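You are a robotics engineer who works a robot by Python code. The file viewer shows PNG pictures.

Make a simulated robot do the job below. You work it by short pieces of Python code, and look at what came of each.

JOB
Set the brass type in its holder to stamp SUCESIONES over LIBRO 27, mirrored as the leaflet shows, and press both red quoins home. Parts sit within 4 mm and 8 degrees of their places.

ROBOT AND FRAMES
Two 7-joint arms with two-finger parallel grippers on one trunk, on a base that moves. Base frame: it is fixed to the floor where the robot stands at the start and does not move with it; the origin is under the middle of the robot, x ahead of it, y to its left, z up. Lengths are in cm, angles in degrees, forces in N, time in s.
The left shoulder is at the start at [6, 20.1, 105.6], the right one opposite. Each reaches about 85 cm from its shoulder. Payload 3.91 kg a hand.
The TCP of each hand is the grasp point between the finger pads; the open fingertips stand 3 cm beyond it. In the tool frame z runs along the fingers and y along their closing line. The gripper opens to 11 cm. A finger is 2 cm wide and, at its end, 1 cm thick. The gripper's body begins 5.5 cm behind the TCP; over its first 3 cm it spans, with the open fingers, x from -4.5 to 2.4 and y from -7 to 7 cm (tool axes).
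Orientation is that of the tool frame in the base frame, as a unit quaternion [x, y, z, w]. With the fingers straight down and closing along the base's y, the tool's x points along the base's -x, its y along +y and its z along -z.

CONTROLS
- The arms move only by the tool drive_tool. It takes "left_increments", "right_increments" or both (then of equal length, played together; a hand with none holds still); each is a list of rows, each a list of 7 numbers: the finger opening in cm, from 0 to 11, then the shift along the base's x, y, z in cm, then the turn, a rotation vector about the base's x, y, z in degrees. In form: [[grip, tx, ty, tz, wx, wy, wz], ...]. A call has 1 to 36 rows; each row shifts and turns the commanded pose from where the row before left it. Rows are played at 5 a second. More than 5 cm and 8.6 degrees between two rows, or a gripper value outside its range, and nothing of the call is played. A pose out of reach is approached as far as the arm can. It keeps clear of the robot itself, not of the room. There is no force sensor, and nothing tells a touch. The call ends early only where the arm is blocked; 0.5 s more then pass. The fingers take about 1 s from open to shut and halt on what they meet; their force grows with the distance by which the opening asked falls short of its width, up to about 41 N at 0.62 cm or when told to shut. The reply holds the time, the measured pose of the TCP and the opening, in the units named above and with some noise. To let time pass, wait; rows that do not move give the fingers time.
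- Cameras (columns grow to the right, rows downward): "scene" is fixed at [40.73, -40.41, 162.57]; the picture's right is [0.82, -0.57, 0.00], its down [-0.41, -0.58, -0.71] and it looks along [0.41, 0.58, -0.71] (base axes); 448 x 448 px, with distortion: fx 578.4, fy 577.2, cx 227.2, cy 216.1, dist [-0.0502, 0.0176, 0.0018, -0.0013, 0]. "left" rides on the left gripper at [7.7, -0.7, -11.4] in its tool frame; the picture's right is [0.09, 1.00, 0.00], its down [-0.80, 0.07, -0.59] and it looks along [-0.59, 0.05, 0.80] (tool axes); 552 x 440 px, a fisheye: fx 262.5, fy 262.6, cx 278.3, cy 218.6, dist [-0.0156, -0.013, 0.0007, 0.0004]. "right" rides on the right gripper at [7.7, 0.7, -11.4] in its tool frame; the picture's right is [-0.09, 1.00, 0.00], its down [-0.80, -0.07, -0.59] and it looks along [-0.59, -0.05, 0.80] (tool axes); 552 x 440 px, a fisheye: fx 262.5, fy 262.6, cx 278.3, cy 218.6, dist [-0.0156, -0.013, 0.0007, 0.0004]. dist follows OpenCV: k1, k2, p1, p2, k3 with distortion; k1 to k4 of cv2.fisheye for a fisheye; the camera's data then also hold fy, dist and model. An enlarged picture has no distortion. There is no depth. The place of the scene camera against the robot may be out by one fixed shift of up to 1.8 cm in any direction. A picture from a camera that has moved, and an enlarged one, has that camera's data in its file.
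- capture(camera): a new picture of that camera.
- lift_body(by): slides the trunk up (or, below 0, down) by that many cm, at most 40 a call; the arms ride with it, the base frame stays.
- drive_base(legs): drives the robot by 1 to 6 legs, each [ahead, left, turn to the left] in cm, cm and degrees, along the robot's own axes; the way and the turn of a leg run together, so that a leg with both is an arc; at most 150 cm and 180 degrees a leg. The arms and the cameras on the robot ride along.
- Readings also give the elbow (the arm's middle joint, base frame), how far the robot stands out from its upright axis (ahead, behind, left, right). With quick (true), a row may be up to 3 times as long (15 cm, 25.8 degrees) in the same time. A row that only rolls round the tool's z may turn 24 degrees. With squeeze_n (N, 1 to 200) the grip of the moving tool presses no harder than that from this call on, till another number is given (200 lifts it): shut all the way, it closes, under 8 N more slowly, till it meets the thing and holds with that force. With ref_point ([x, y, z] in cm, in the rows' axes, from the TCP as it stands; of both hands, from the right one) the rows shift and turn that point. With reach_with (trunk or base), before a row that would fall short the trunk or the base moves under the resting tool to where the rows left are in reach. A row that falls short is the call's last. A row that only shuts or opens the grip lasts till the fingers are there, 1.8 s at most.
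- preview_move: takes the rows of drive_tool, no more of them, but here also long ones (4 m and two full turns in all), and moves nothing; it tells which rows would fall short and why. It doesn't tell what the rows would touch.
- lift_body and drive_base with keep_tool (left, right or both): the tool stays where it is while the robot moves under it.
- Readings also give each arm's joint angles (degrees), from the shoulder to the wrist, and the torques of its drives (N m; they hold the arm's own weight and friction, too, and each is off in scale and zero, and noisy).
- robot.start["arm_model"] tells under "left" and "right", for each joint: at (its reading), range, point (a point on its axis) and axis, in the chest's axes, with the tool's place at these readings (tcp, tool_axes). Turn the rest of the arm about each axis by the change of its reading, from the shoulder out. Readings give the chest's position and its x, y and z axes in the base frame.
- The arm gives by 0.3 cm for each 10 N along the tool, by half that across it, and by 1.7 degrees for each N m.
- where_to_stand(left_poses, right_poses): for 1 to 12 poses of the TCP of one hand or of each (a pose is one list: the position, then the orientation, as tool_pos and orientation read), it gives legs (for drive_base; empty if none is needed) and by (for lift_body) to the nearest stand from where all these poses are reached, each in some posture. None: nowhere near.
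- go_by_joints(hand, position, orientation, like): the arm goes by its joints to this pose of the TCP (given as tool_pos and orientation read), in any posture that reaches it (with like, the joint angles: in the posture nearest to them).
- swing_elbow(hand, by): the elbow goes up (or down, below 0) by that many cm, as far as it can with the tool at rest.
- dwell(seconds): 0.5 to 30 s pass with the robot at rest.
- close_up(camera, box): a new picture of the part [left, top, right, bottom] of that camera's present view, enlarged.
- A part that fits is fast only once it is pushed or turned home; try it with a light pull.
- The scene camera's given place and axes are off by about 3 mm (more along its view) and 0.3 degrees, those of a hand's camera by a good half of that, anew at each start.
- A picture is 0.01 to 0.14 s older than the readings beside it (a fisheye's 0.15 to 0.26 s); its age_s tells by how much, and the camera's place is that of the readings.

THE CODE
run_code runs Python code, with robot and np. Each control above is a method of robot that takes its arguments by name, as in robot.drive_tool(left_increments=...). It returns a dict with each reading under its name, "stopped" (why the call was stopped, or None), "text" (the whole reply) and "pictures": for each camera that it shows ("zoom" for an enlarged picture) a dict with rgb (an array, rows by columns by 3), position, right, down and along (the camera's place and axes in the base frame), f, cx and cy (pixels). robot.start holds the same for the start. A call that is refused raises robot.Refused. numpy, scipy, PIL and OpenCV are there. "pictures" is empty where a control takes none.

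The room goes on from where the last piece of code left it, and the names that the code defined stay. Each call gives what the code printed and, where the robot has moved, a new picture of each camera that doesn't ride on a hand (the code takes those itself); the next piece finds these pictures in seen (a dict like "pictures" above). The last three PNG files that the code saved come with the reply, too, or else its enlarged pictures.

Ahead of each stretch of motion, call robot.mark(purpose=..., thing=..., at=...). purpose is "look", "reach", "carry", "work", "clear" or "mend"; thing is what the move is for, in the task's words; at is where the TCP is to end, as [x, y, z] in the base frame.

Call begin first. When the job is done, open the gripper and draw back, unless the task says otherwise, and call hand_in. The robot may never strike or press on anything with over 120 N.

Request:
begin()

```text
The code runs in /workdir/runs/start0.
t: 0.0
left_tool_pos: [37.96, 23.33, 119.47]
left_orientation: [0.0, 1.0, 0.0, 0.0]
left_finger_gap: 11.03
left_joint angles: [-13.6, 3.1, 2.0, 87.5, -19.5, 94.7, 15.0]
left_joint torques: [-2.35, -5.3, 1.98, -6.16, 0.04, 0.0, -0.06]
left_elbow: [7.8, 31.4, 137.88]
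right_tool_pos: [44.23, -5.26, 115.3]
right_orientation: [0.0, 1.0, 0.0, 0.0]
right_finger_gap: 10.98
right_joint angles: [-57.7, 30.2, -39.2, 77.3, -0.1, 86.0, 21.4]
right_joint torques: [-4.3, -9.2, -0.13, -5.19, -0.05, 0.01, 0.06]
right_elbow: [15.19, -16.54, 138.2]
trunk travel left (down, up): [-50.0, 9.0]
robot x, y, heading: [0.09, -0.21, -0.1]
stands out: [49.1, 28.7, 38.4, 29.6]
chest position: [0.1, -0.02, 105.55]
chest axes: [[1.0, 0.0, -0.0014], [0.0, 1.0, -0.0006], [0.0014, 0.0006, 1.0]]
at 0 s; pictures: scene
```

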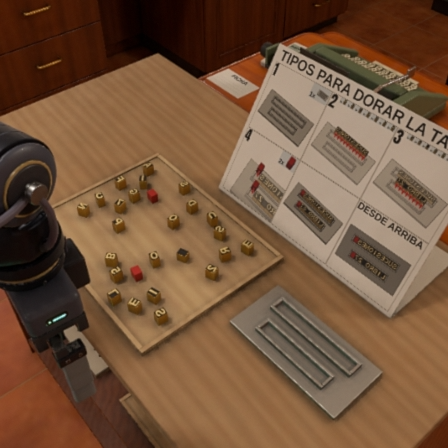

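```python
from PIL import Image
import cv2, json
print(robot.start.keys())
print(robot.start['text'] if 'text' in robot.start else '')
print(robot.start['arm_model'])
def save(p,name):
    Image.fromarray(np.asarray(p['rgb']).astype(np.uint8)).save(name)
r=robot.close_up(camera='scene',box=[215,40,448,320])
print(r['text'])
p=r['pictures']['zoom']; print({k:(v if k!='rgb' else v.shape) for k,v in p.items()})
save(p,'leaf.png')
r=robot.capture(camera='left'); L0=r['pictures']['left']; save(L0,'l.png')
r=robot.capture(camera='right'); R0=r['pictures']['right']; save(R0,'r.png')
print({k:(v if k!='rgb' else v.shape) for k,v in R0.items()})
```

```text
dict_keys(['stopped', 'text', 't', 'left_tool_pos', 'left_orientation', 'left_finger_gap', 'left_joint angles', 'left_joint torques', 'left_elbow', 'right_tool_pos', 'right_orientation', 'right_finger_gap', 'right_joint angles', 'right_joint torques', 'right_elbow', 'trunk travel left (down, up)', 'robot x, y, heading', 'stands out', 'chest position', 'chest axes', 'pictures', 'arm_model'])
t: 0.0
left_tool_pos: [37.96, 23.33, 119.47]
left_orientation: [0.0, 1.0, 0.0, 0.0]
left_finger_gap: 11.03
left_joint angles: [-13.6, 3.1, 2.0, 87.5, -19.5, 94.7, 15.0]
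left_joint torques: [-2.35, -5.3, 1.98, -6.16, 0.04, 0.0, -0.06]
left_elbow: [7.8, 31.4, 137.88]
right_tool_pos: [44.23, -5.26, 115.3]
right_orientation: [0.0, 1.0, 0.0, 0.0]
right_finger_gap: 10.98
right_joint angles: [-57.7, 30.2, -39.2, 77.3, -0.1, 86.0, 21.4]
right_joint torques: [-4.3, -9.2, -0.13, -5.19, -0.05, 0.01, 0.06]
right_elbow: [15.19, -16.54, 138.2]
trunk travel left (down, up): [-50.0, 9.0]
robot x, y, heading: [0.09, -0.21, -0.1]
stands out: [49.1, 28.7, 38.4, 29.6]
chest position: [0.1, -0.02, 105.55]
chest axes: [[1.0, 0.0, -0.0014], [0.0, 1.0, -0.0006], [0.0014, 0.0006, 1.0]]
{'left': {'at': [-13.65, 3.1, 2.02, 87.49, -19.46, 94.72, 14.96], 'range': [[-129.0, 129.0], [-84.0, 118.0], [-147.0, 147.0], [2.0, 152.0], [-164.0, 164.0], [-115.0, 115.0], [-172.0, 172.0]], 'point': [[5.87, 14.57, -15.08], [5.85, 20.08, 0.04], [6.37, 23.42, 9.6], [7.58, 31.23, 31.9], [17.19, 28.66, 32.74], [37.62, 23.21, 34.53], [37.63, 23.21, 27.53]], 'axis': [[-0.0013, 0.3424, 0.9396], [0.2364, 0.913, -0.3324], [-0.0512, -0.3299, -0.9427], [0.2704, 0.904, -0.3311], [-0.9627, 0.2572, -0.0841], [0.258, 0.9661, 0.0009], [-0.0021, -0.0004, 1.0]], 'slides': [False, False, False, False, False, False, False], 'tcp': [37.66, 23.21, 14.03], 'tool_axes': [[-1.0, -0.0001, -0.0021], [-0.0001, 1.0, 0.0004], [0.0021, 0.0004, -1.0]]}, 'right': {'at': [-57.75, 30.17, -39.21, 77.3, -0.13, 85.97, 21.37], 'range': [[-129.0, 129.0], [-84.0, 118.0], [-147.0, 147.0], [2.0, 152.0], [-164.0, 164.0], [-115.0, 115.0], [-172.0, 172.0]], 'point': [[5.87, -14.67, -15.1], [5.85, -20.2, 0.02], [8.56, -19.16, 9.74], [14.87, -16.75, 32.41], [24.15, -13.12, 31.73], [43.86, -5.42, 30.29], [43.88, -5.42, 23.29]], 'axis': [[0.0013, 0.3434, -0.9392], [-0.846, 0.5012, 0.1821], [0.2668, 0.1022, 0.9583], [-0.3637, 0.9315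, 0.0019], [0.9293, 0.363, -0.0681], [-0.3638, 0.9315, -0.0004], [0.0022, 0.0004, -1.0]], 'slides': [False, False, False, False, False, False, False], 'tcp': [43.91, -5.41, 9.79], 'tool_axes': [[-1.0, 0.0005, -0.0022], [0.0005, 1.0, 0.0004], [0.0022, 0.0004, -1.0]]}}
1.58 times; it has an f, cx and cy of its own
{'position': array([ 40.73, -40.41, 162.57]), 'right': array([ 0.8182, -0.575 ,  0.    ]), 'down': array([-0.4054, -0.5769, -0.7091]), 'along': array([ 0.4077,  0.5801, -0.7051]), 'f': 912.6, 'cx': 75.9, 'cy': 282.5, 'age_s': 0.044, 'rgb': (448, 448, 3)}
{'position': array([ 36.56,  -4.54, 126.64]), 'right': array([8.840e-02, 9.961e-01, 4.000e-04]), 'down': array([ 0.8011, -0.0713,  0.5942]), 'along': array([ 0.5919, -0.0522, -0.8044]), 'f': 262.5, 'cx': 278.3, 'cy': 218.6, 'fy': 262.6, 'dist': array([-0.0156, -0.013 ,  0.0007,  0.0004]), 'model': 'fisheye', 'age_s': 0.221, 'rgb': (440, 552, 3)}
at 0 s; pictures: leaf.png, l.png, r.png
```

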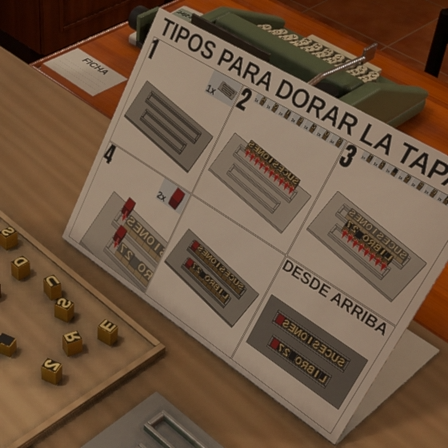

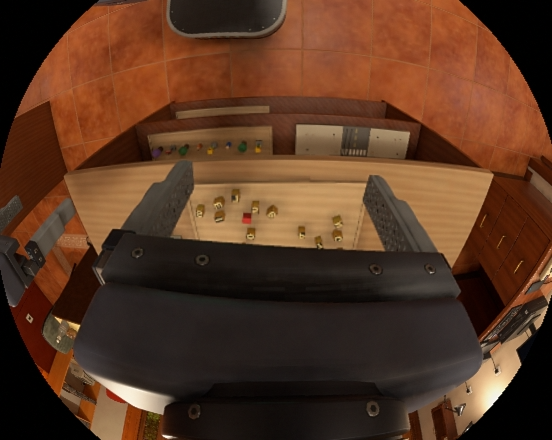

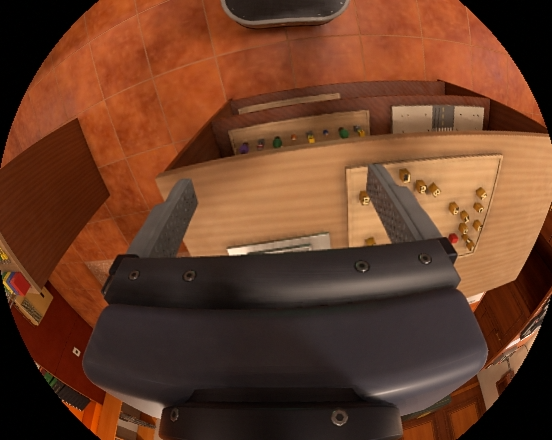

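```python
def zoom(cam,box,name,scale=2):
    r=robot.close_up(camera=cam,box=box)
    p=r['pictures']['zoom']
    im=Image.fromarray(np.asarray(p['rgb']).astype(np.uint8))
    if scale!=1: im=im.resize((im.width*scale,im.height*scale),Image.LANCZOS)
    im.save(name)
    return p
a=zoom('scene',[325,205,425,305],'a.png')
b=zoom('scene',[300,85,390,185],'b.png')
c=zoom('scene',[358,120,448,230],'c.png')
```

```text
at 0 s; pictures: a.png, b.png, c.png
```

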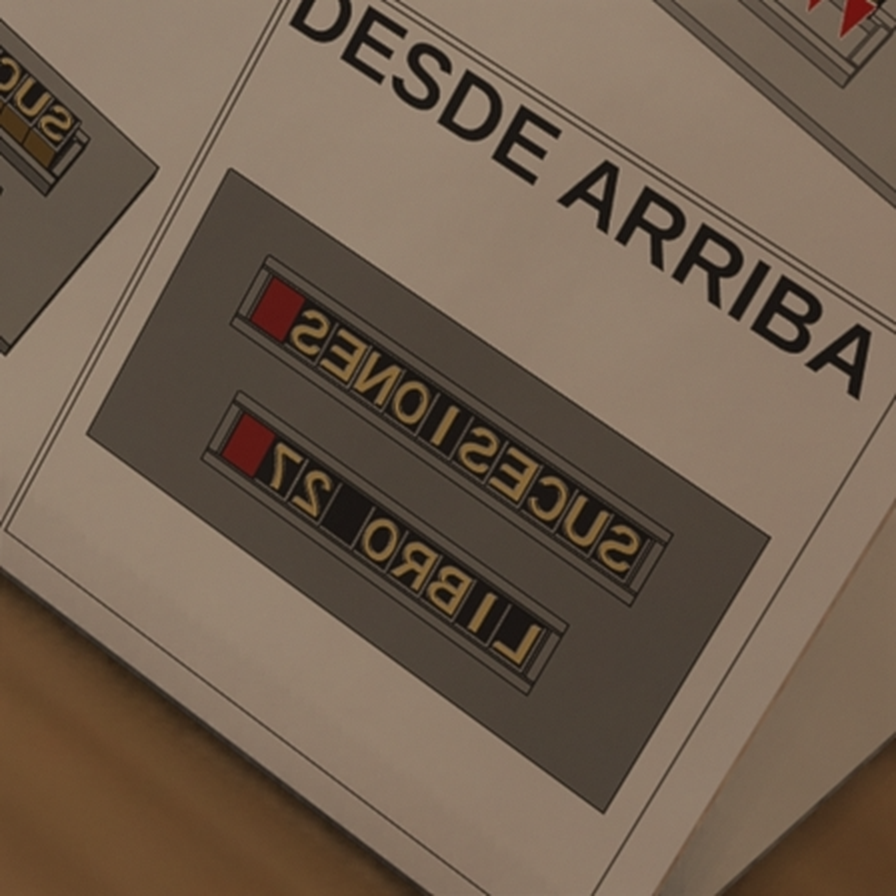

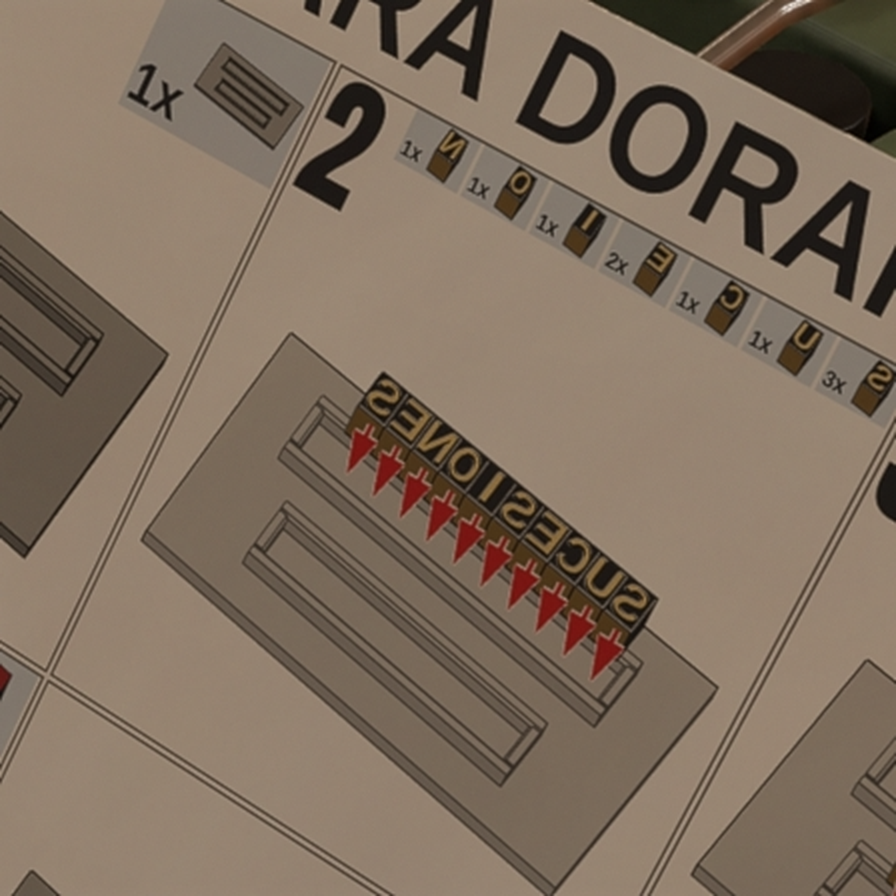

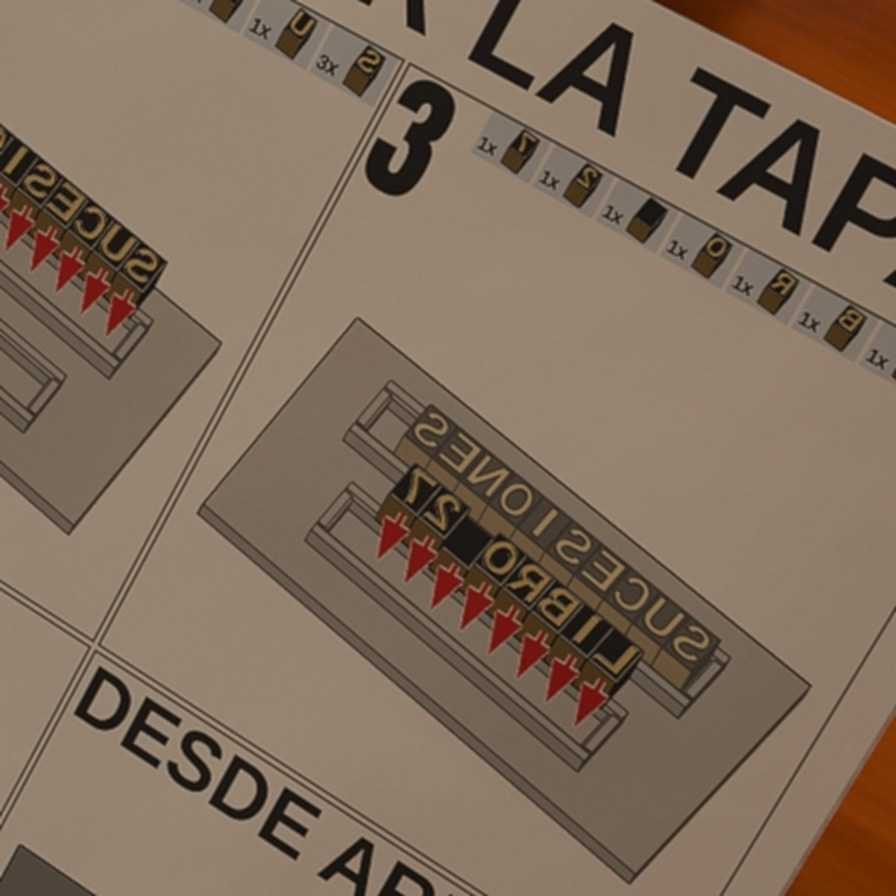

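```python
a=zoom('scene',[220,135,310,225],'a.png')
b=zoom('scene',[270,165,360,255],'b.png')
H0=zoom('scene',[220,270,390,430],'c.png')
```

```text
at 0 s; pictures: a.png, b.png, c.png
```

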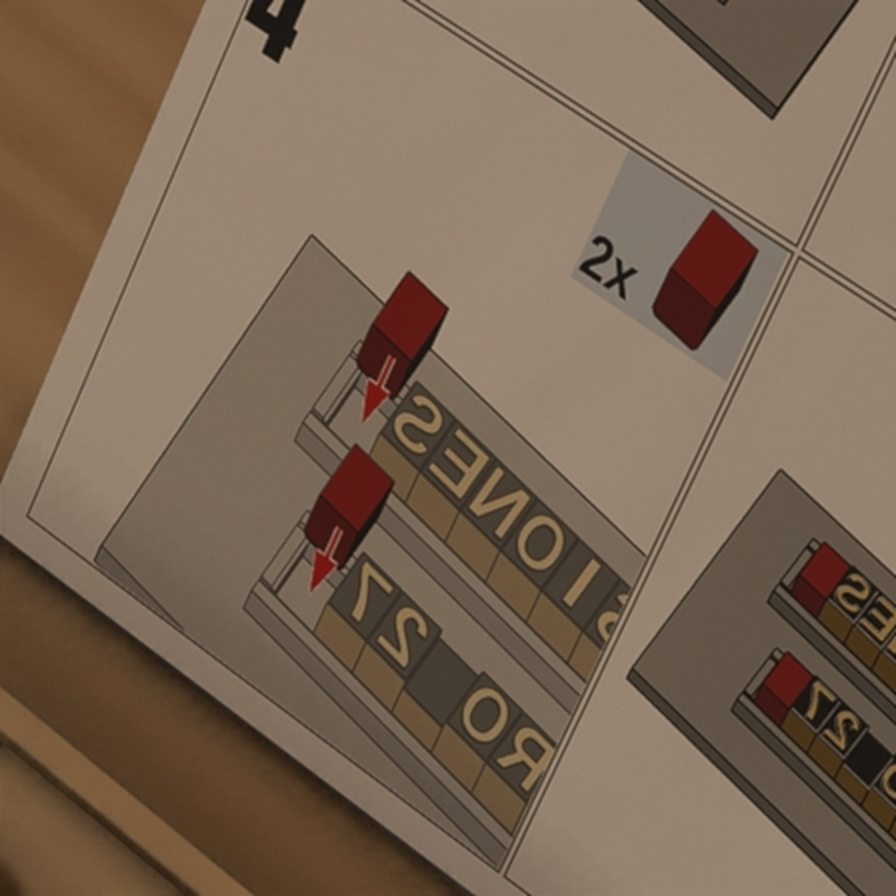

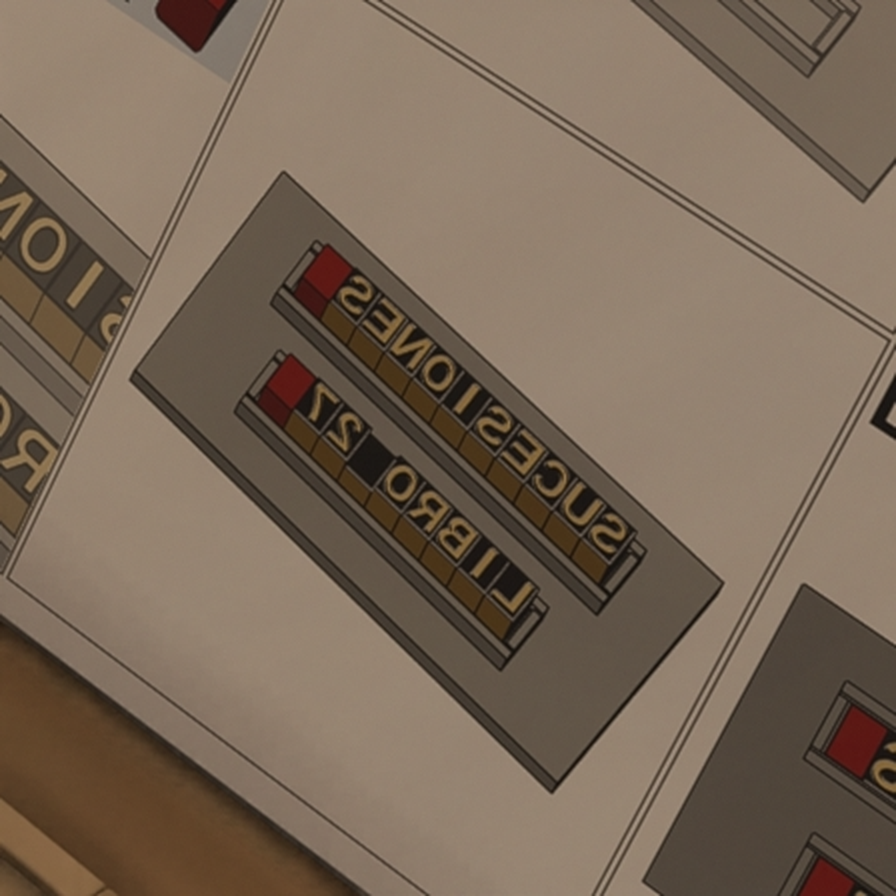

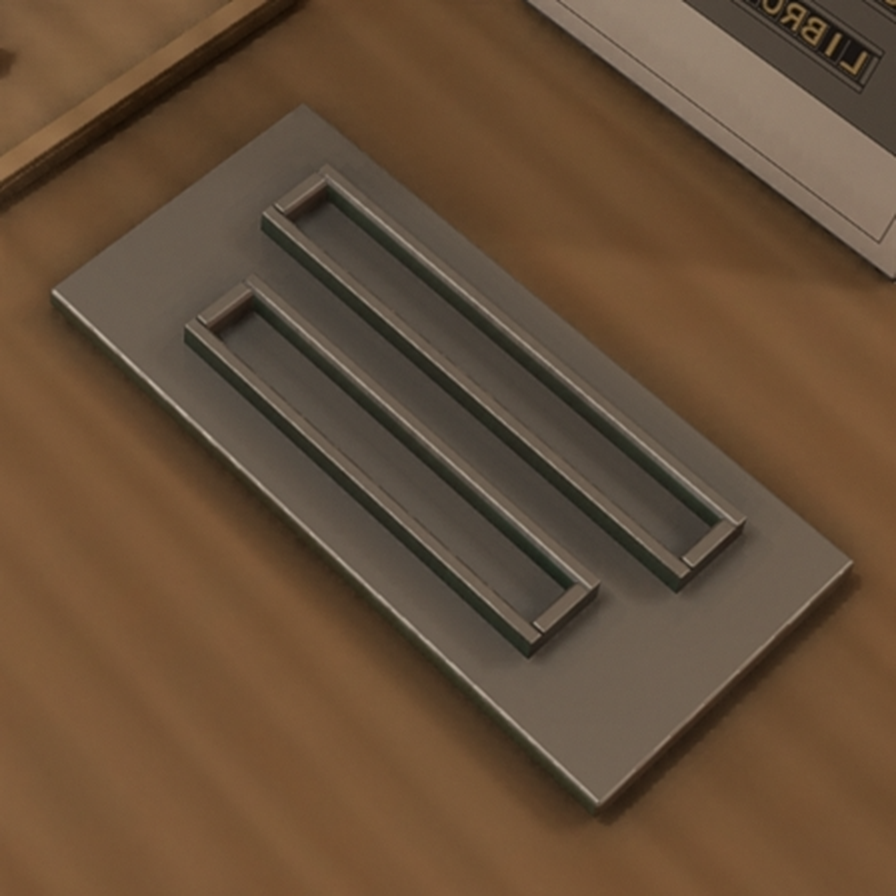

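```python
T1=zoom('scene',[70,150,170,250],'a.png')
T2=zoom('scene',[160,175,270,285],'b.png')
T3=zoom('scene',[95,235,195,335],'c.png')
```

```text
at 0 s; pictures: a.png, b.png, c.png
```

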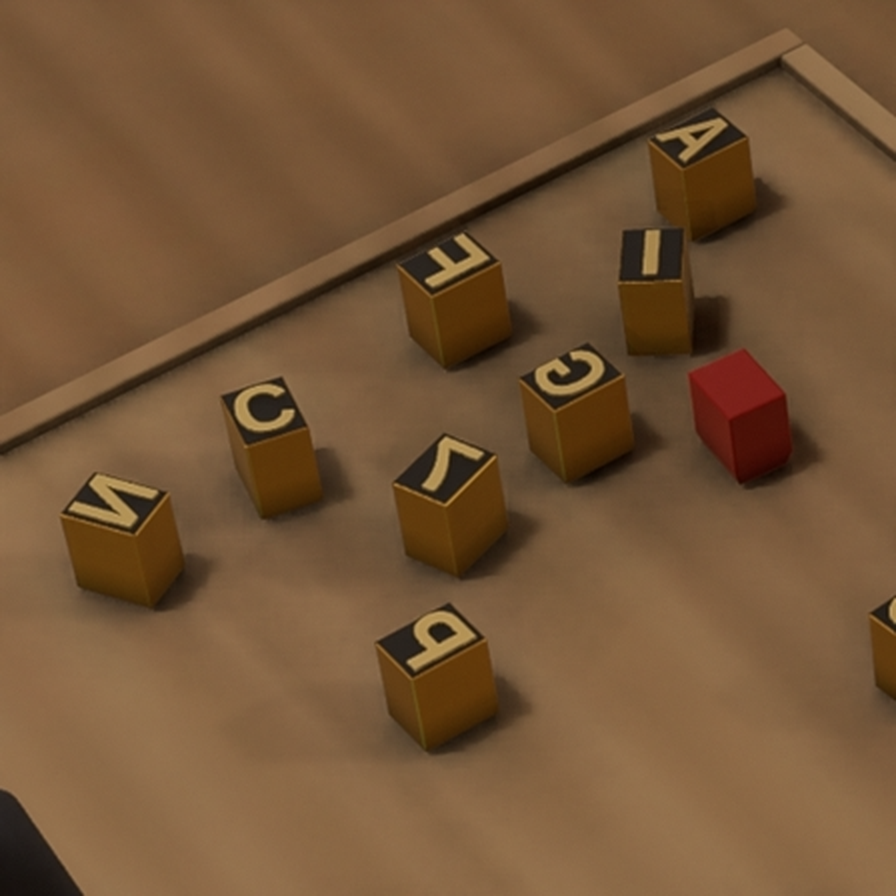

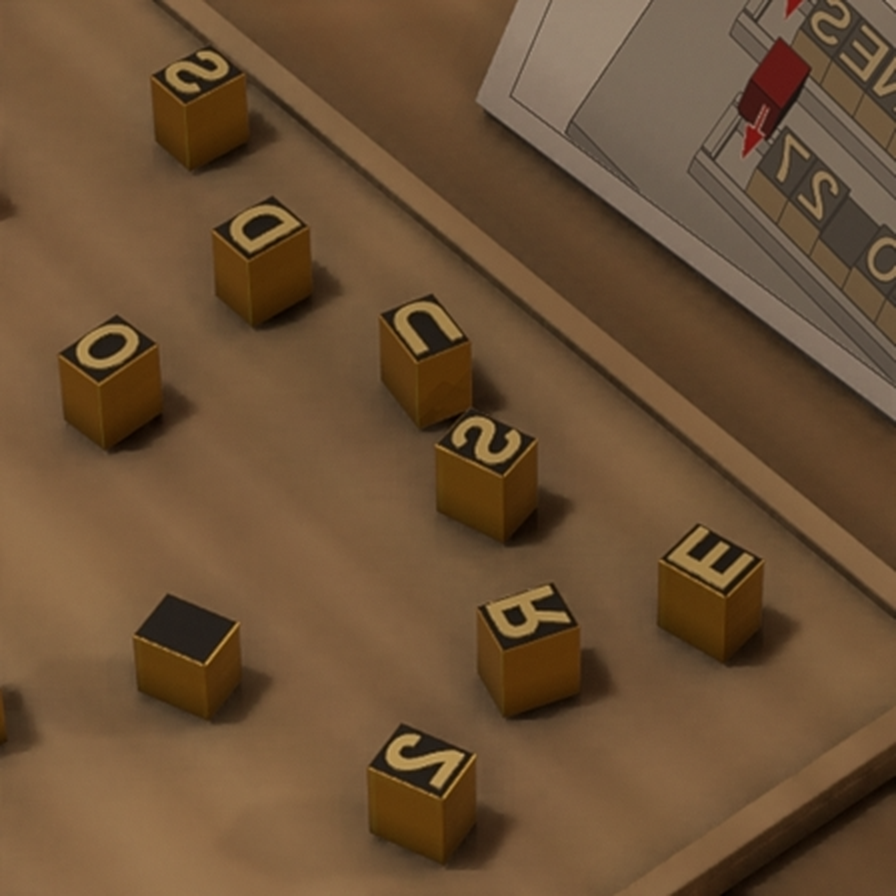

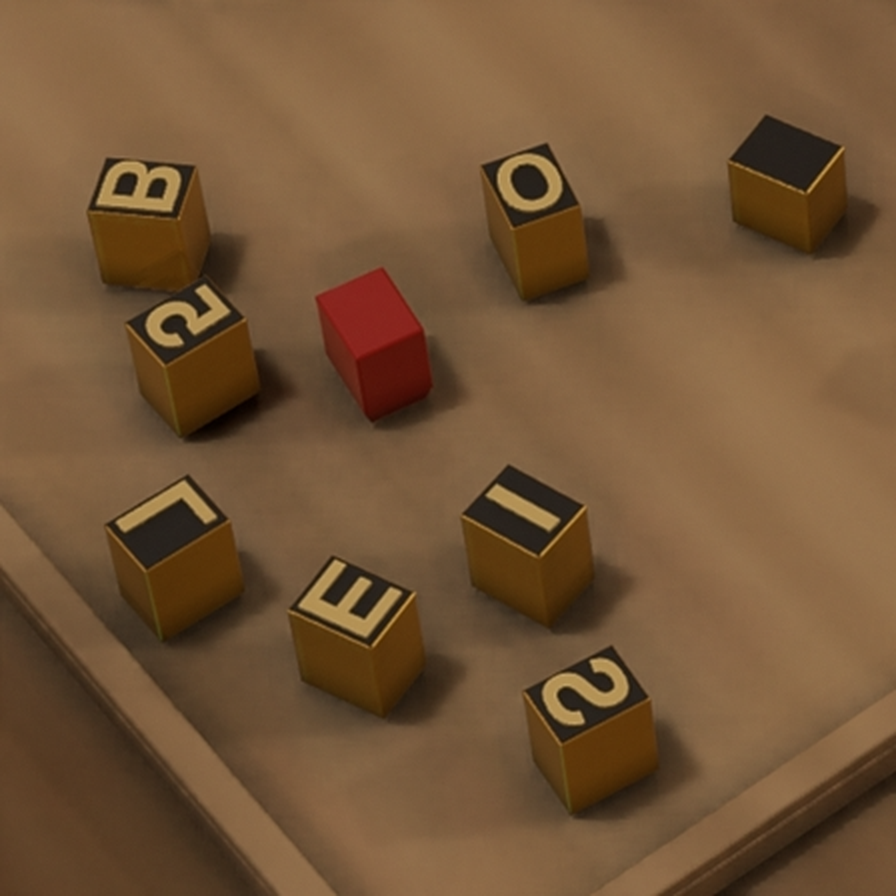

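```python
ZL=zoom('left',[180,160,290,270],'a.png')
ZL2=zoom('left',[270,165,380,275],'b.png')
ZR=zoom('right',[385,140,515,270],'c.png')
for p in (ZL,ZL2,ZR,T1,T2,T3,H0): print({k:(v if k!='rgb' else v.shape) for k,v in p.items()})
```

```text
{'position': array([ 30.26,  22.67, 130.9 ]), 'right': array([-8.840e-02,  9.961e-01, -8.000e-04]), 'down': array([0.8008, 0.0715, 0.5946]), 'along': array([ 0.5924,  0.0518, -0.804 ]), 'f': 1230.8, 'cx': 495.0, 'cy': 294.2, 'age_s': 0.185, 'rgb': (552, 552, 3)}
{'position': array([ 30.26,  22.67, 130.9 ]), 'right': array([-8.840e-02,  9.961e-01, -8.000e-04]), 'down': array([0.8008, 0.0715, 0.5946]), 'along': array([ 0.5924,  0.0518, -0.804 ]), 'f': 1226.5, 'cx': 40.0, 'cy': 268.5, 'age_s': 0.185, 'rgb': (552, 552, 3)}
{'position': array([ 36.56,  -4.54, 126.64]), 'right': array([8.840e-02, 9.961e-01, 4.000e-04]), 'down': array([ 0.8011, -0.0713,  0.5942]), 'along': array([ 0.5919, -0.0522, -0.8044]), 'f': 570.5, 'cx': -246.9, 'cy': 324.8, 'age_s': 0.221, 'rgb': (552, 552, 3)}
{'position': array([ 40.73, -40.41, 162.57]), 'right': array([ 0.8182, -0.575 ,  0.    ]), 'down': array([-0.4054, -0.5769, -0.7091]), 'along': array([ 0.4077,  0.5801, -0.7051]), 'f': 2575.0, 'cx': 702.5, 'cy': 296.5, 'age_s': 0.044, 'rgb': (448, 448, 3)}
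{'position': array([ 40.73, -40.41, 162.57]), 'right': array([ 0.8182, -0.575 ,  0.    ]), 'down': array([-0.4054, -0.5769, -0.7091]), 'along': array([ 0.4077,  0.5801, -0.7051]), 'f': 2349.0, 'cx': 273.5, 'cy': 167.5, 'age_s': 0.044, 'rgb': (448, 448, 3)}
{'position': array([ 40.73, -40.41, 162.57]), 'right': array([ 0.8182, -0.575 ,  0.    ]), 'down': array([-0.4054, -0.5769, -0.7091]), 'along': array([ 0.4077,  0.5801, -0.7051]), 'f': 2579.4, 'cx': 591.2, 'cy': -84.6, 'age_s': 0.044, 'rgb': (448, 448, 3)}
{'position': array([ 40.73, -40.41, 162.57]), 'right': array([ 0.8182, -0.575 ,  0.    ]), 'down': array([-0.4054, -0.5769, -0.7091]), 'along': array([ 0.4077,  0.5801, -0.7051]), 'f': 1509.1, 'cx': 18.5, 'cy': -128.5, 'age_s': 0.044, 'rgb': (448, 448, 3)}
at 0 s; pictures: a.png, b.png, c.png
```

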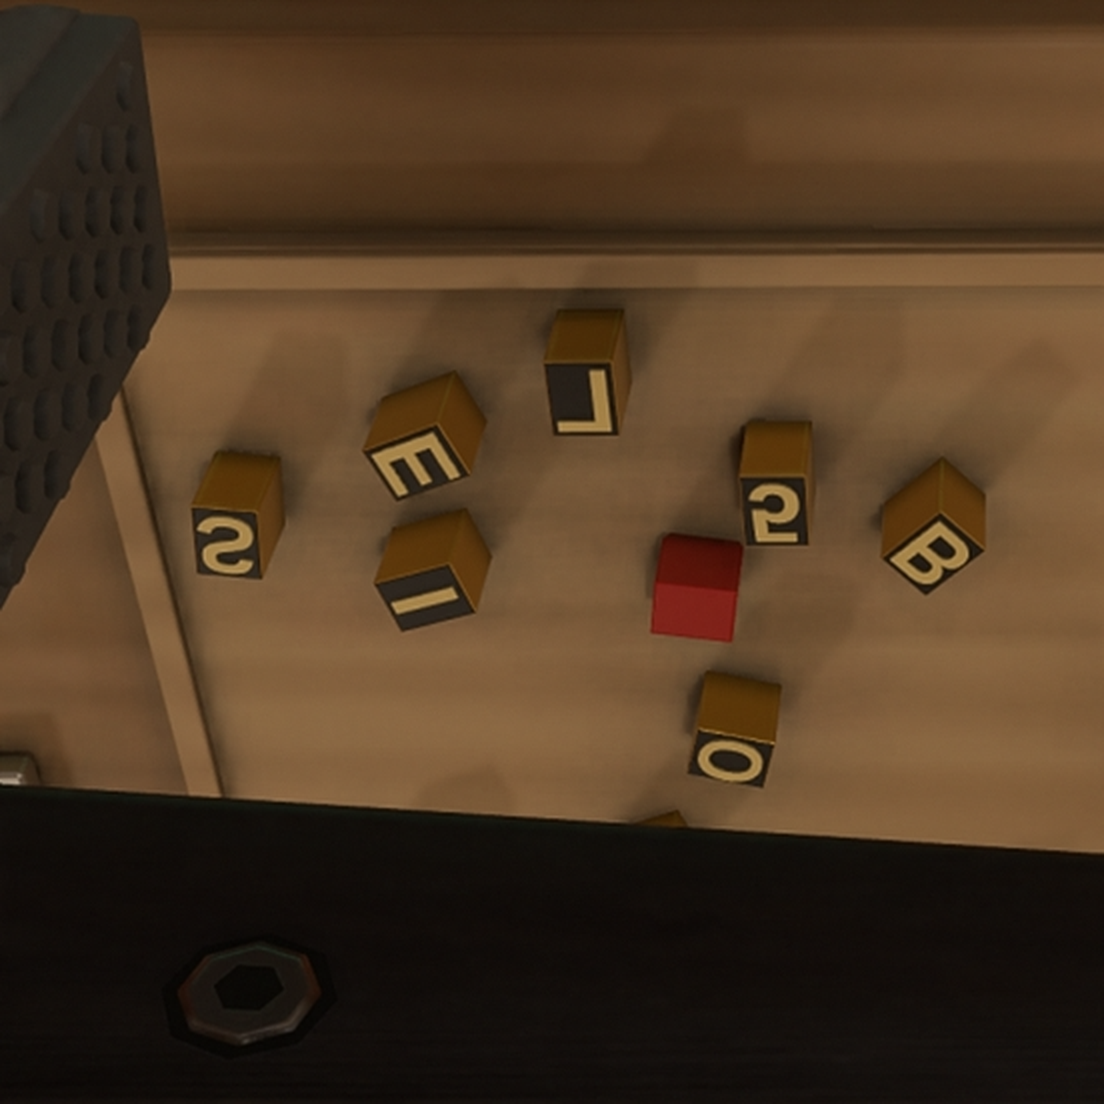

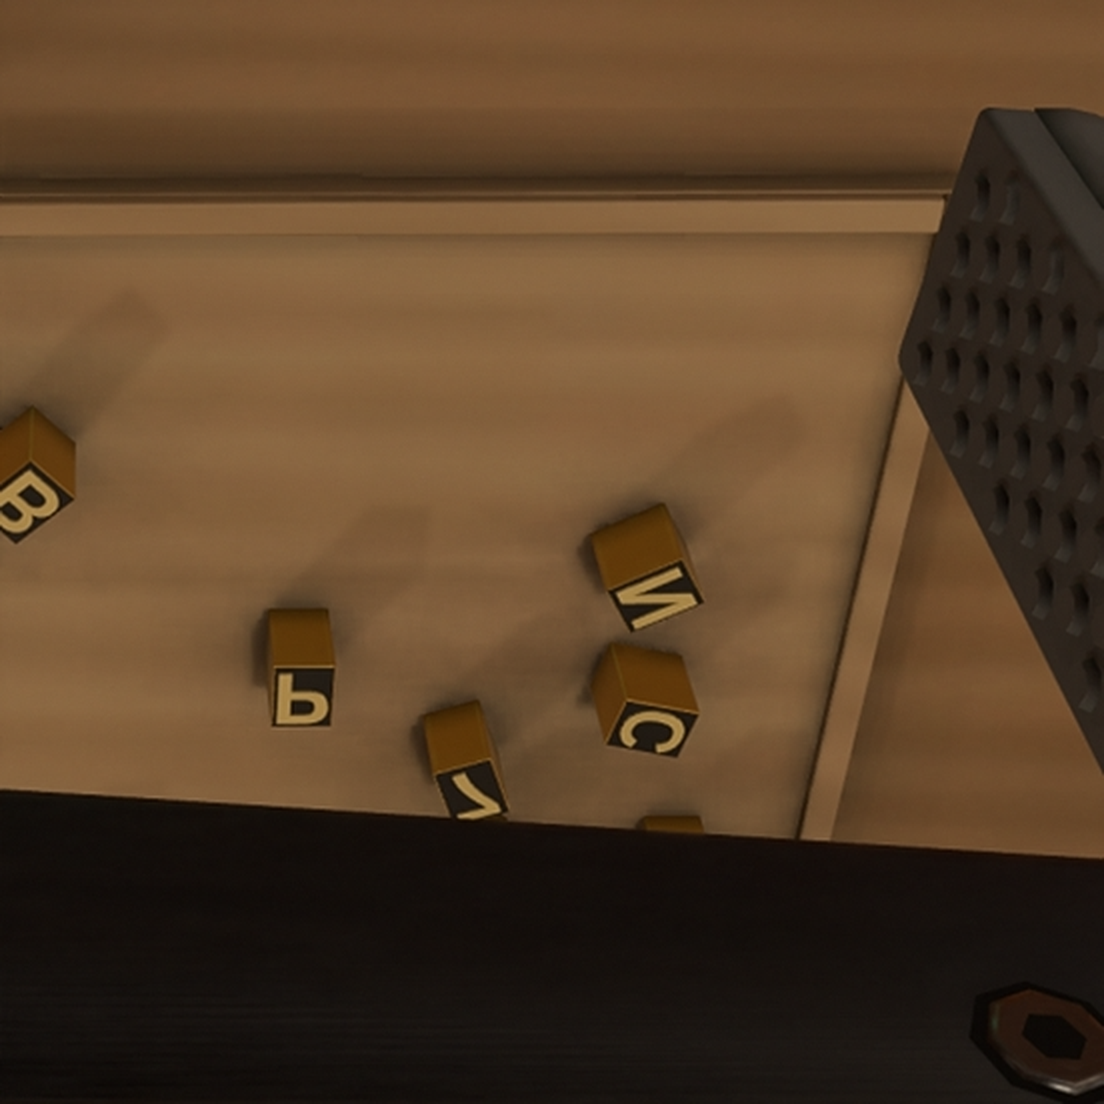

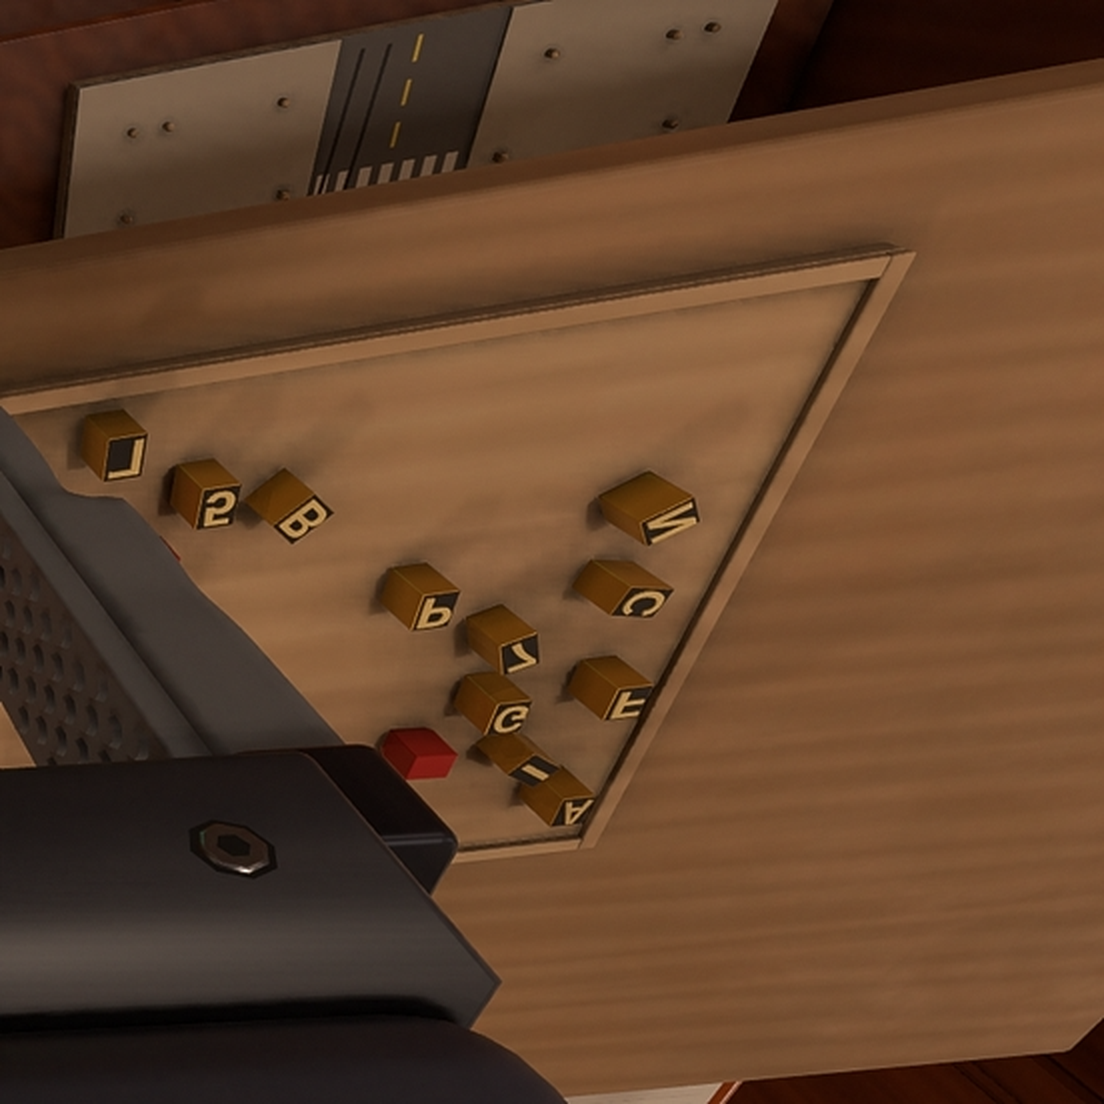

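```python
from scipy.optimize import least_squares
from scipy.spatial.transform import Rotation as Rot
def ray(p,u,v,s=2):
    u=(u+0.5)/s-0.5; v=(v+0.5)/s-0.5
    d=p['along']+p['right']*(u-p['cx'])/p['f']+p['down']*(v-p['cy'])/p['f']
    return np.array(p['position'],float),d/np.linalg.norm(d)
def tri(rays):
    A=np.zeros((3,3));b=np.zeros(3)
    for o,d in rays:
        M=np.eye(3)-np.outer(d,d);A+=M;b+=M@o
    x=np.linalg.solve(A,b)
    return x,[float(np.linalg.norm(np.cross(x-o,d))) for o,d in rays]
def onz(p,u,v,z,s=2):
    o,d=ray(p,u,v,s); return o+d*(z-o[2])/d[2]
def quadc(q):
    q=np.array(q,float); h=np.c_[q,np.ones(4)]
    c=np.cross(np.cross(h[0],h[2]),np.cross(h[1],h[3])); return c[:2]/c[2]
scn={'A':(T1,[(648,141),(714,109),(749,138),(683,170)]),
'F':(T1,[(397,265),(467,231),(501,261),(431,295)]),
'I2':(T1,[(622,229),(683,228),(685,279),(619,280)]),
'G':(T1,[(519,376),(588,343),(625,373),(555,407)]),
'C':(T1,[(221,391),(283,376),(307,425),(245,442)]),
'N':(T1,[(61,514),(96,472),(171,492),(136,534)]),
'7':(T1,[(393,483),(444,433),(497,453),(445,505)]),
'P':(T1,[(375,641),(451,603),(486,637),(410,676)]),
'Q2':(T1,[(689,369),(744,349),(786,396),(729,417)]),
'S3':(T2,[(151,74),(212,45),(247,72),(184,102)]),
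'D':(T2,[(212,229),(273,196),(310,225),(249,259)]),
'O2':(T2,[(58,353),(117,315),(159,344),(99,383)]),
'U':(T2,[(379,314),(432,293),(472,340),(417,361)]),
'S2':(T2,[(435,445),(471,409),(538,441),(502,478)]),
'E2':(T2,[(658,562),(697,523),(764,559),(724,597)]),
'R':(T2,[(477,607),(553,583),(580,625),(503,649)]),
'_':(T2,[(134,633),(168,594),(240,623),(205,664)]),
'2':(T2,[(368,766),(400,723),(476,755),(444,798)]),
'B':(T3,[(105,157),(195,165),(180,218),(87,210)]),
'O1':(T3,[(481,163),(547,144),(580,205),(513,225)]),
'5':(T3,[(125,322),(205,276),(246,318),(165,365)]),
'Q1':(T3,[(317,296),(383,268),(424,329),(358,358)]),
'L':(T3,[(105,523),(188,475),(230,517),(147,569)]),
'E1':(T3,[(288,608),(332,556),(417,593),(371,646)]),
'I1':(T3,[(462,515),(508,465),(587,505),(540,557)]),
'S1':(T3,[(524,689),(612,646),(650,698),(561,743)])}
lft={'S1':(ZL,[(192,508),(257,511),(262,578),(198,575)]),
'E1':(ZL,[(364,451),(438,425),(470,473),(397,502)]),
'I1':(ZL,[(375,583),(451,564),(475,612),(402,631)]),
'L':(ZL,[(545,361),(612,363),(617,435),(551,434)]),
'5':(ZL,[(741,477),(808,476),(808,545),(746,545)]),
'B':(ZL,[(884,563),(938,512),(984,547),(927,595)]),
'Q1':(ZL,[(654,585),(738,593),(732,641),(651,632)]),
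'O1':(ZL,[(697,727),(774,738),(763,787),(689,774)]),
'P':(ZL2,[(272,667),(335,666),(330,726),(272,727)]),
'N':(ZL2,[(610,592),(683,559),(704,602),(633,632)]),
'C':(ZL2,[(623,701),(697,713),(679,757),(607,744)])}
rgt={'L':(ZR,[(107,440),(147,436),(141,477),(108,482)]),'N':(ZR,[(641,511),(695,498),(700,521),(649,545)]),'P':(ZR,[(421,599),(459,593),(449,626),(413,631)]),'C':(ZR,[(636,586),(672,591),(654,618),(618,614)])}
for k in lft:
    rs=[ray(scn[k][0],*quadc(scn[k][1])),ray(lft[k][0],*quadc(lft[k][1]))]
    x,e=tri(rs); print(k,x.round(2),np.round(e,2),end=' ')
    if k in rgt:
        x,e=tri([rs[1],ray(ZR,*quadc(rgt[k][1]))]); print('LR',x.round(2),np.round(e,2),end='')
    print()
```

```text
S1 [62.59  9.14 87.98] [0.4 0.4] 
E1 [60.18 13.32 87.92] [0.41 0.41] 
I1 [63.73 13.32 87.91] [0.39 0.39] 
L [58.3  16.77 87.94] [0.44 0.44] LR [57.9  16.68 88.19] [0.21 0.21]
5 [60.79 20.85 87.88] [0.39 0.39] 
B [61.64 24.28 87.86] [0.4 0.4] 
Q1 [63.77 19.13 87.72] [0.39 0.39] 
O1 [67.77 20.06 87.85] [0.41 0.41] 
P [66.62 31.13 87.75] [0.38 0.38] LR [66.11 30.9  88.13] [0.21 0.21]
N [63.15 38.71 87.53] [0.39 0.39] LR [62.23 38.19 88.37] [0.12 0.12]
C [66.97 39.46 87.61] [0.41 0.41] LR [66.19 38.98 88.31] [0.22 0.22]
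at 0 s; pictures: none, as the robot has not moved
```

```python
def proj(p,X,s=2):
    X=np.atleast_2d(X)-p['position']
    z=X@p['along']
    u=p['cx']+p['f']*(X@p['right'])/z; v=p['cy']+p['f']*(X@p['down'])/z
    return np.c_[(u+0.5)*s-0.5,(v+0.5)*s-0.5]
for k,(p,q) in scn.items():
    P=np.array([onz(p,u,v,88.0) for u,v in q])
    e=[P[(i+1)%4]-P[i] for i in range(4)]
    l=[np.linalg.norm(a) for a in e]
    i=0 if l[0]+l[2]>l[1]+l[3] else 1
    d=e[i]-e[i+2]
    print(k,P.mean(0).round(2),np.round(l,2),round(np.degrees(np.arctan2(d[1],d[0]))%180,1))
# heights
def height(p,top,bot,z=88.):
    X=onz(p,*top,z); hs=np.arange(0,4,0.01)
    e=[np.linalg.norm(proj(p,X-[0,0,h])[0]-bot) for h in hs]; return hs[np.argmin(e)],min(e)
print(height(T3,(147,569),(163,640)),height(T3,(561,743),(574,813)),height(T3,(371,646),(383,714)),height(T2,(205,664),(210,718)),height(T3,(358,358),(371,420),87.9),height(T2,(99,383),(107,449)))
for z in (85.5,86,86.5):
  print(z,[onz(H0,u,v,z).round(2) for u,v in [(52,293),(303,104),(853,564),(597,803)]])
for z in (86.5,):
  print(z,[onz(H0,u,v,z).round(2) for u,v in [(262,212),(327,165),(745,522),(680,576)]])
  print(z,[onz(H0,u,v,z).round(2) for u,v in [(185,326),(251,276),(599,587),(529,640)]])
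S0=robot.start['pictures']['scene']; print({k:(v if k!='rgb' else v.shape) for k,v in S0.items()})
```

```text
A [79.16 41.97 88.  ] [1.78 1.35 1.77 1.35] 4.1
F [72.59 41.43 88.  ] [1.8  1.33 1.79 1.33] 4.1
I2 [76.38 39.13 88.  ] [1.35 1.72 1.44 1.71] 60.5
G [73.04 36.67 88.  ] [1.72 1.32 1.75 1.32] 2.8
C [67.16 39.5  88.  ] [1.34 1.71 1.34 1.77] 80.7
N [63.34 38.64 88.  ] [1.37 1.79 1.36 1.77] 125.1
7 [69.45 35.62 88.  ] [1.76 1.35 1.82 1.35] 25.5
P [66.85 31.27 88.  ] [1.78 1.29 1.78 1.31] 3.1
Q2 [75.82 34.41 88.  ] [1.29 1.82 1.33 1.81] 89.0
S3 [82.14 32.99 88.  ] [1.75 1.32 1.8  1.3 ] 1.5
D [80.48 27.63 88.  ] [1.76 1.32 1.76 1.34] 4.4
O2 [75.54 26.27 88.  ] [1.74 1.37 1.76 1.36] 9.1
U [81.75 22.76 88.  ] [1.37 1.77 1.39 1.74] 86.0
S2 [80.82 18.96 88.  ] [1.35 1.78 1.37 1.79] 111.2
E2 [82.78 13.33 88.  ] [1.43 1.77 1.41 1.72] 108.6
R [78.66 14.27 88.  ] [1.76 1.33 1.76 1.31] 167.7
_ [72.54 18.14 88.  ] [1.29 1.78 1.34 1.78] 116.4
2 [74.58 12.26 88.  ] [1.32 1.81 1.31 1.79] 116.5
B [61.95 24.5  88.  ] [1.77 1.35 1.81 1.36] 138.4
O1 [68.09 20.29 88.  ] [1.32 1.74 1.33 1.75] 80.9
5 [61.11 21.06 88.  ] [1.75 1.37 1.77 1.37] 4.7
Q1 [64.03 19.23 88.  ] [1.35 1.76 1.35 1.77] 86.9
L [58.67 17.03 88.  ] [1.74 1.31 1.77 1.37] 5.0
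E1 [60.54 13.55 88.  ] [1.32 1.81 1.35 1.78] 117.5
I1 [64.07 13.53 88.  ] [1.35 1.77 1.39 1.77] 113.2
S1 [62.95  9.39 88.  ] [1.74 1.35 1.76 1.36] 177.3
(np.float64(2.11), np.float64(0.43619352871776296)) (np.float64(2.12), np.float64(2.8056140351318755)) (np.float64(2.0300000000000002), np.float64(0.5623614438773168)) (np.float64(1.74), np.float64(0.7614847258587204)) (np.float64(1.84), np.float64(2.0583923141731173)) (np.float64(2.12), np.float64(1.658977874948148))
85.5 [array([71.94,  3.23, 85.5 ]), array([82.81,  4.54, 85.5 ]), array([ 85.24, -17.41,  85.5 ]), array([ 74.42, -18.52,  85.5 ])]
86 [array([71.74,  2.94, 86.  ]), array([82.54,  4.25, 86.  ]), array([ 84.95, -17.56,  86.  ]), array([ 74.2 , -18.66,  86.  ])]
86.5 [array([71.54,  2.66, 86.5 ]), array([82.27,  3.95, 86.5 ]), array([ 84.66, -17.71,  86.5 ]), array([ 73.99, -18.8 ,  86.5 ])]
86.5 [array([78.58,  1.38, 86.5 ]), array([81.37,  1.63, 86.5 ]), array([ 83.13, -15.01,  86.5 ]), array([ 80.43, -15.19,  86.5 ])]
86.5 [array([74.11, -0.6 , 86.5 ]), array([76.84, -0.31, 86.5 ]), array([ 78.34, -14.14,  86.5 ]), array([ 75.66, -14.23,  86.5 ])]
{'position': array([ 40.73, -40.41, 162.57]), 'right': array([ 0.8182, -0.575 ,  0.    ]), 'down': array([-0.4054, -0.5769, -0.7091]), 'along': array([ 0.4077,  0.5801, -0.7051]), 'f': 578.4, 'cx': 227.2, 'cy': 216.1, 'fy': 577.2, 'dist': array([-0.0502,  0.0176,  0.0018, -0.0013,  0.    ]), 'model': 'radial', 'age_s': 0.044, 'rgb': (448, 448, 3)}
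at 0 s; pictures: none, as the robot has not moved
```

```python
H1=zoom('scene',[245,285,320,360],'a.png')
H2=zoom('scene',[295,335,370,410],'b.png')
ZR2=zoom('right',[215,185,345,315],'c.png')
```

```text
at 0 s; pictures: a.png, b.png, c.png
```

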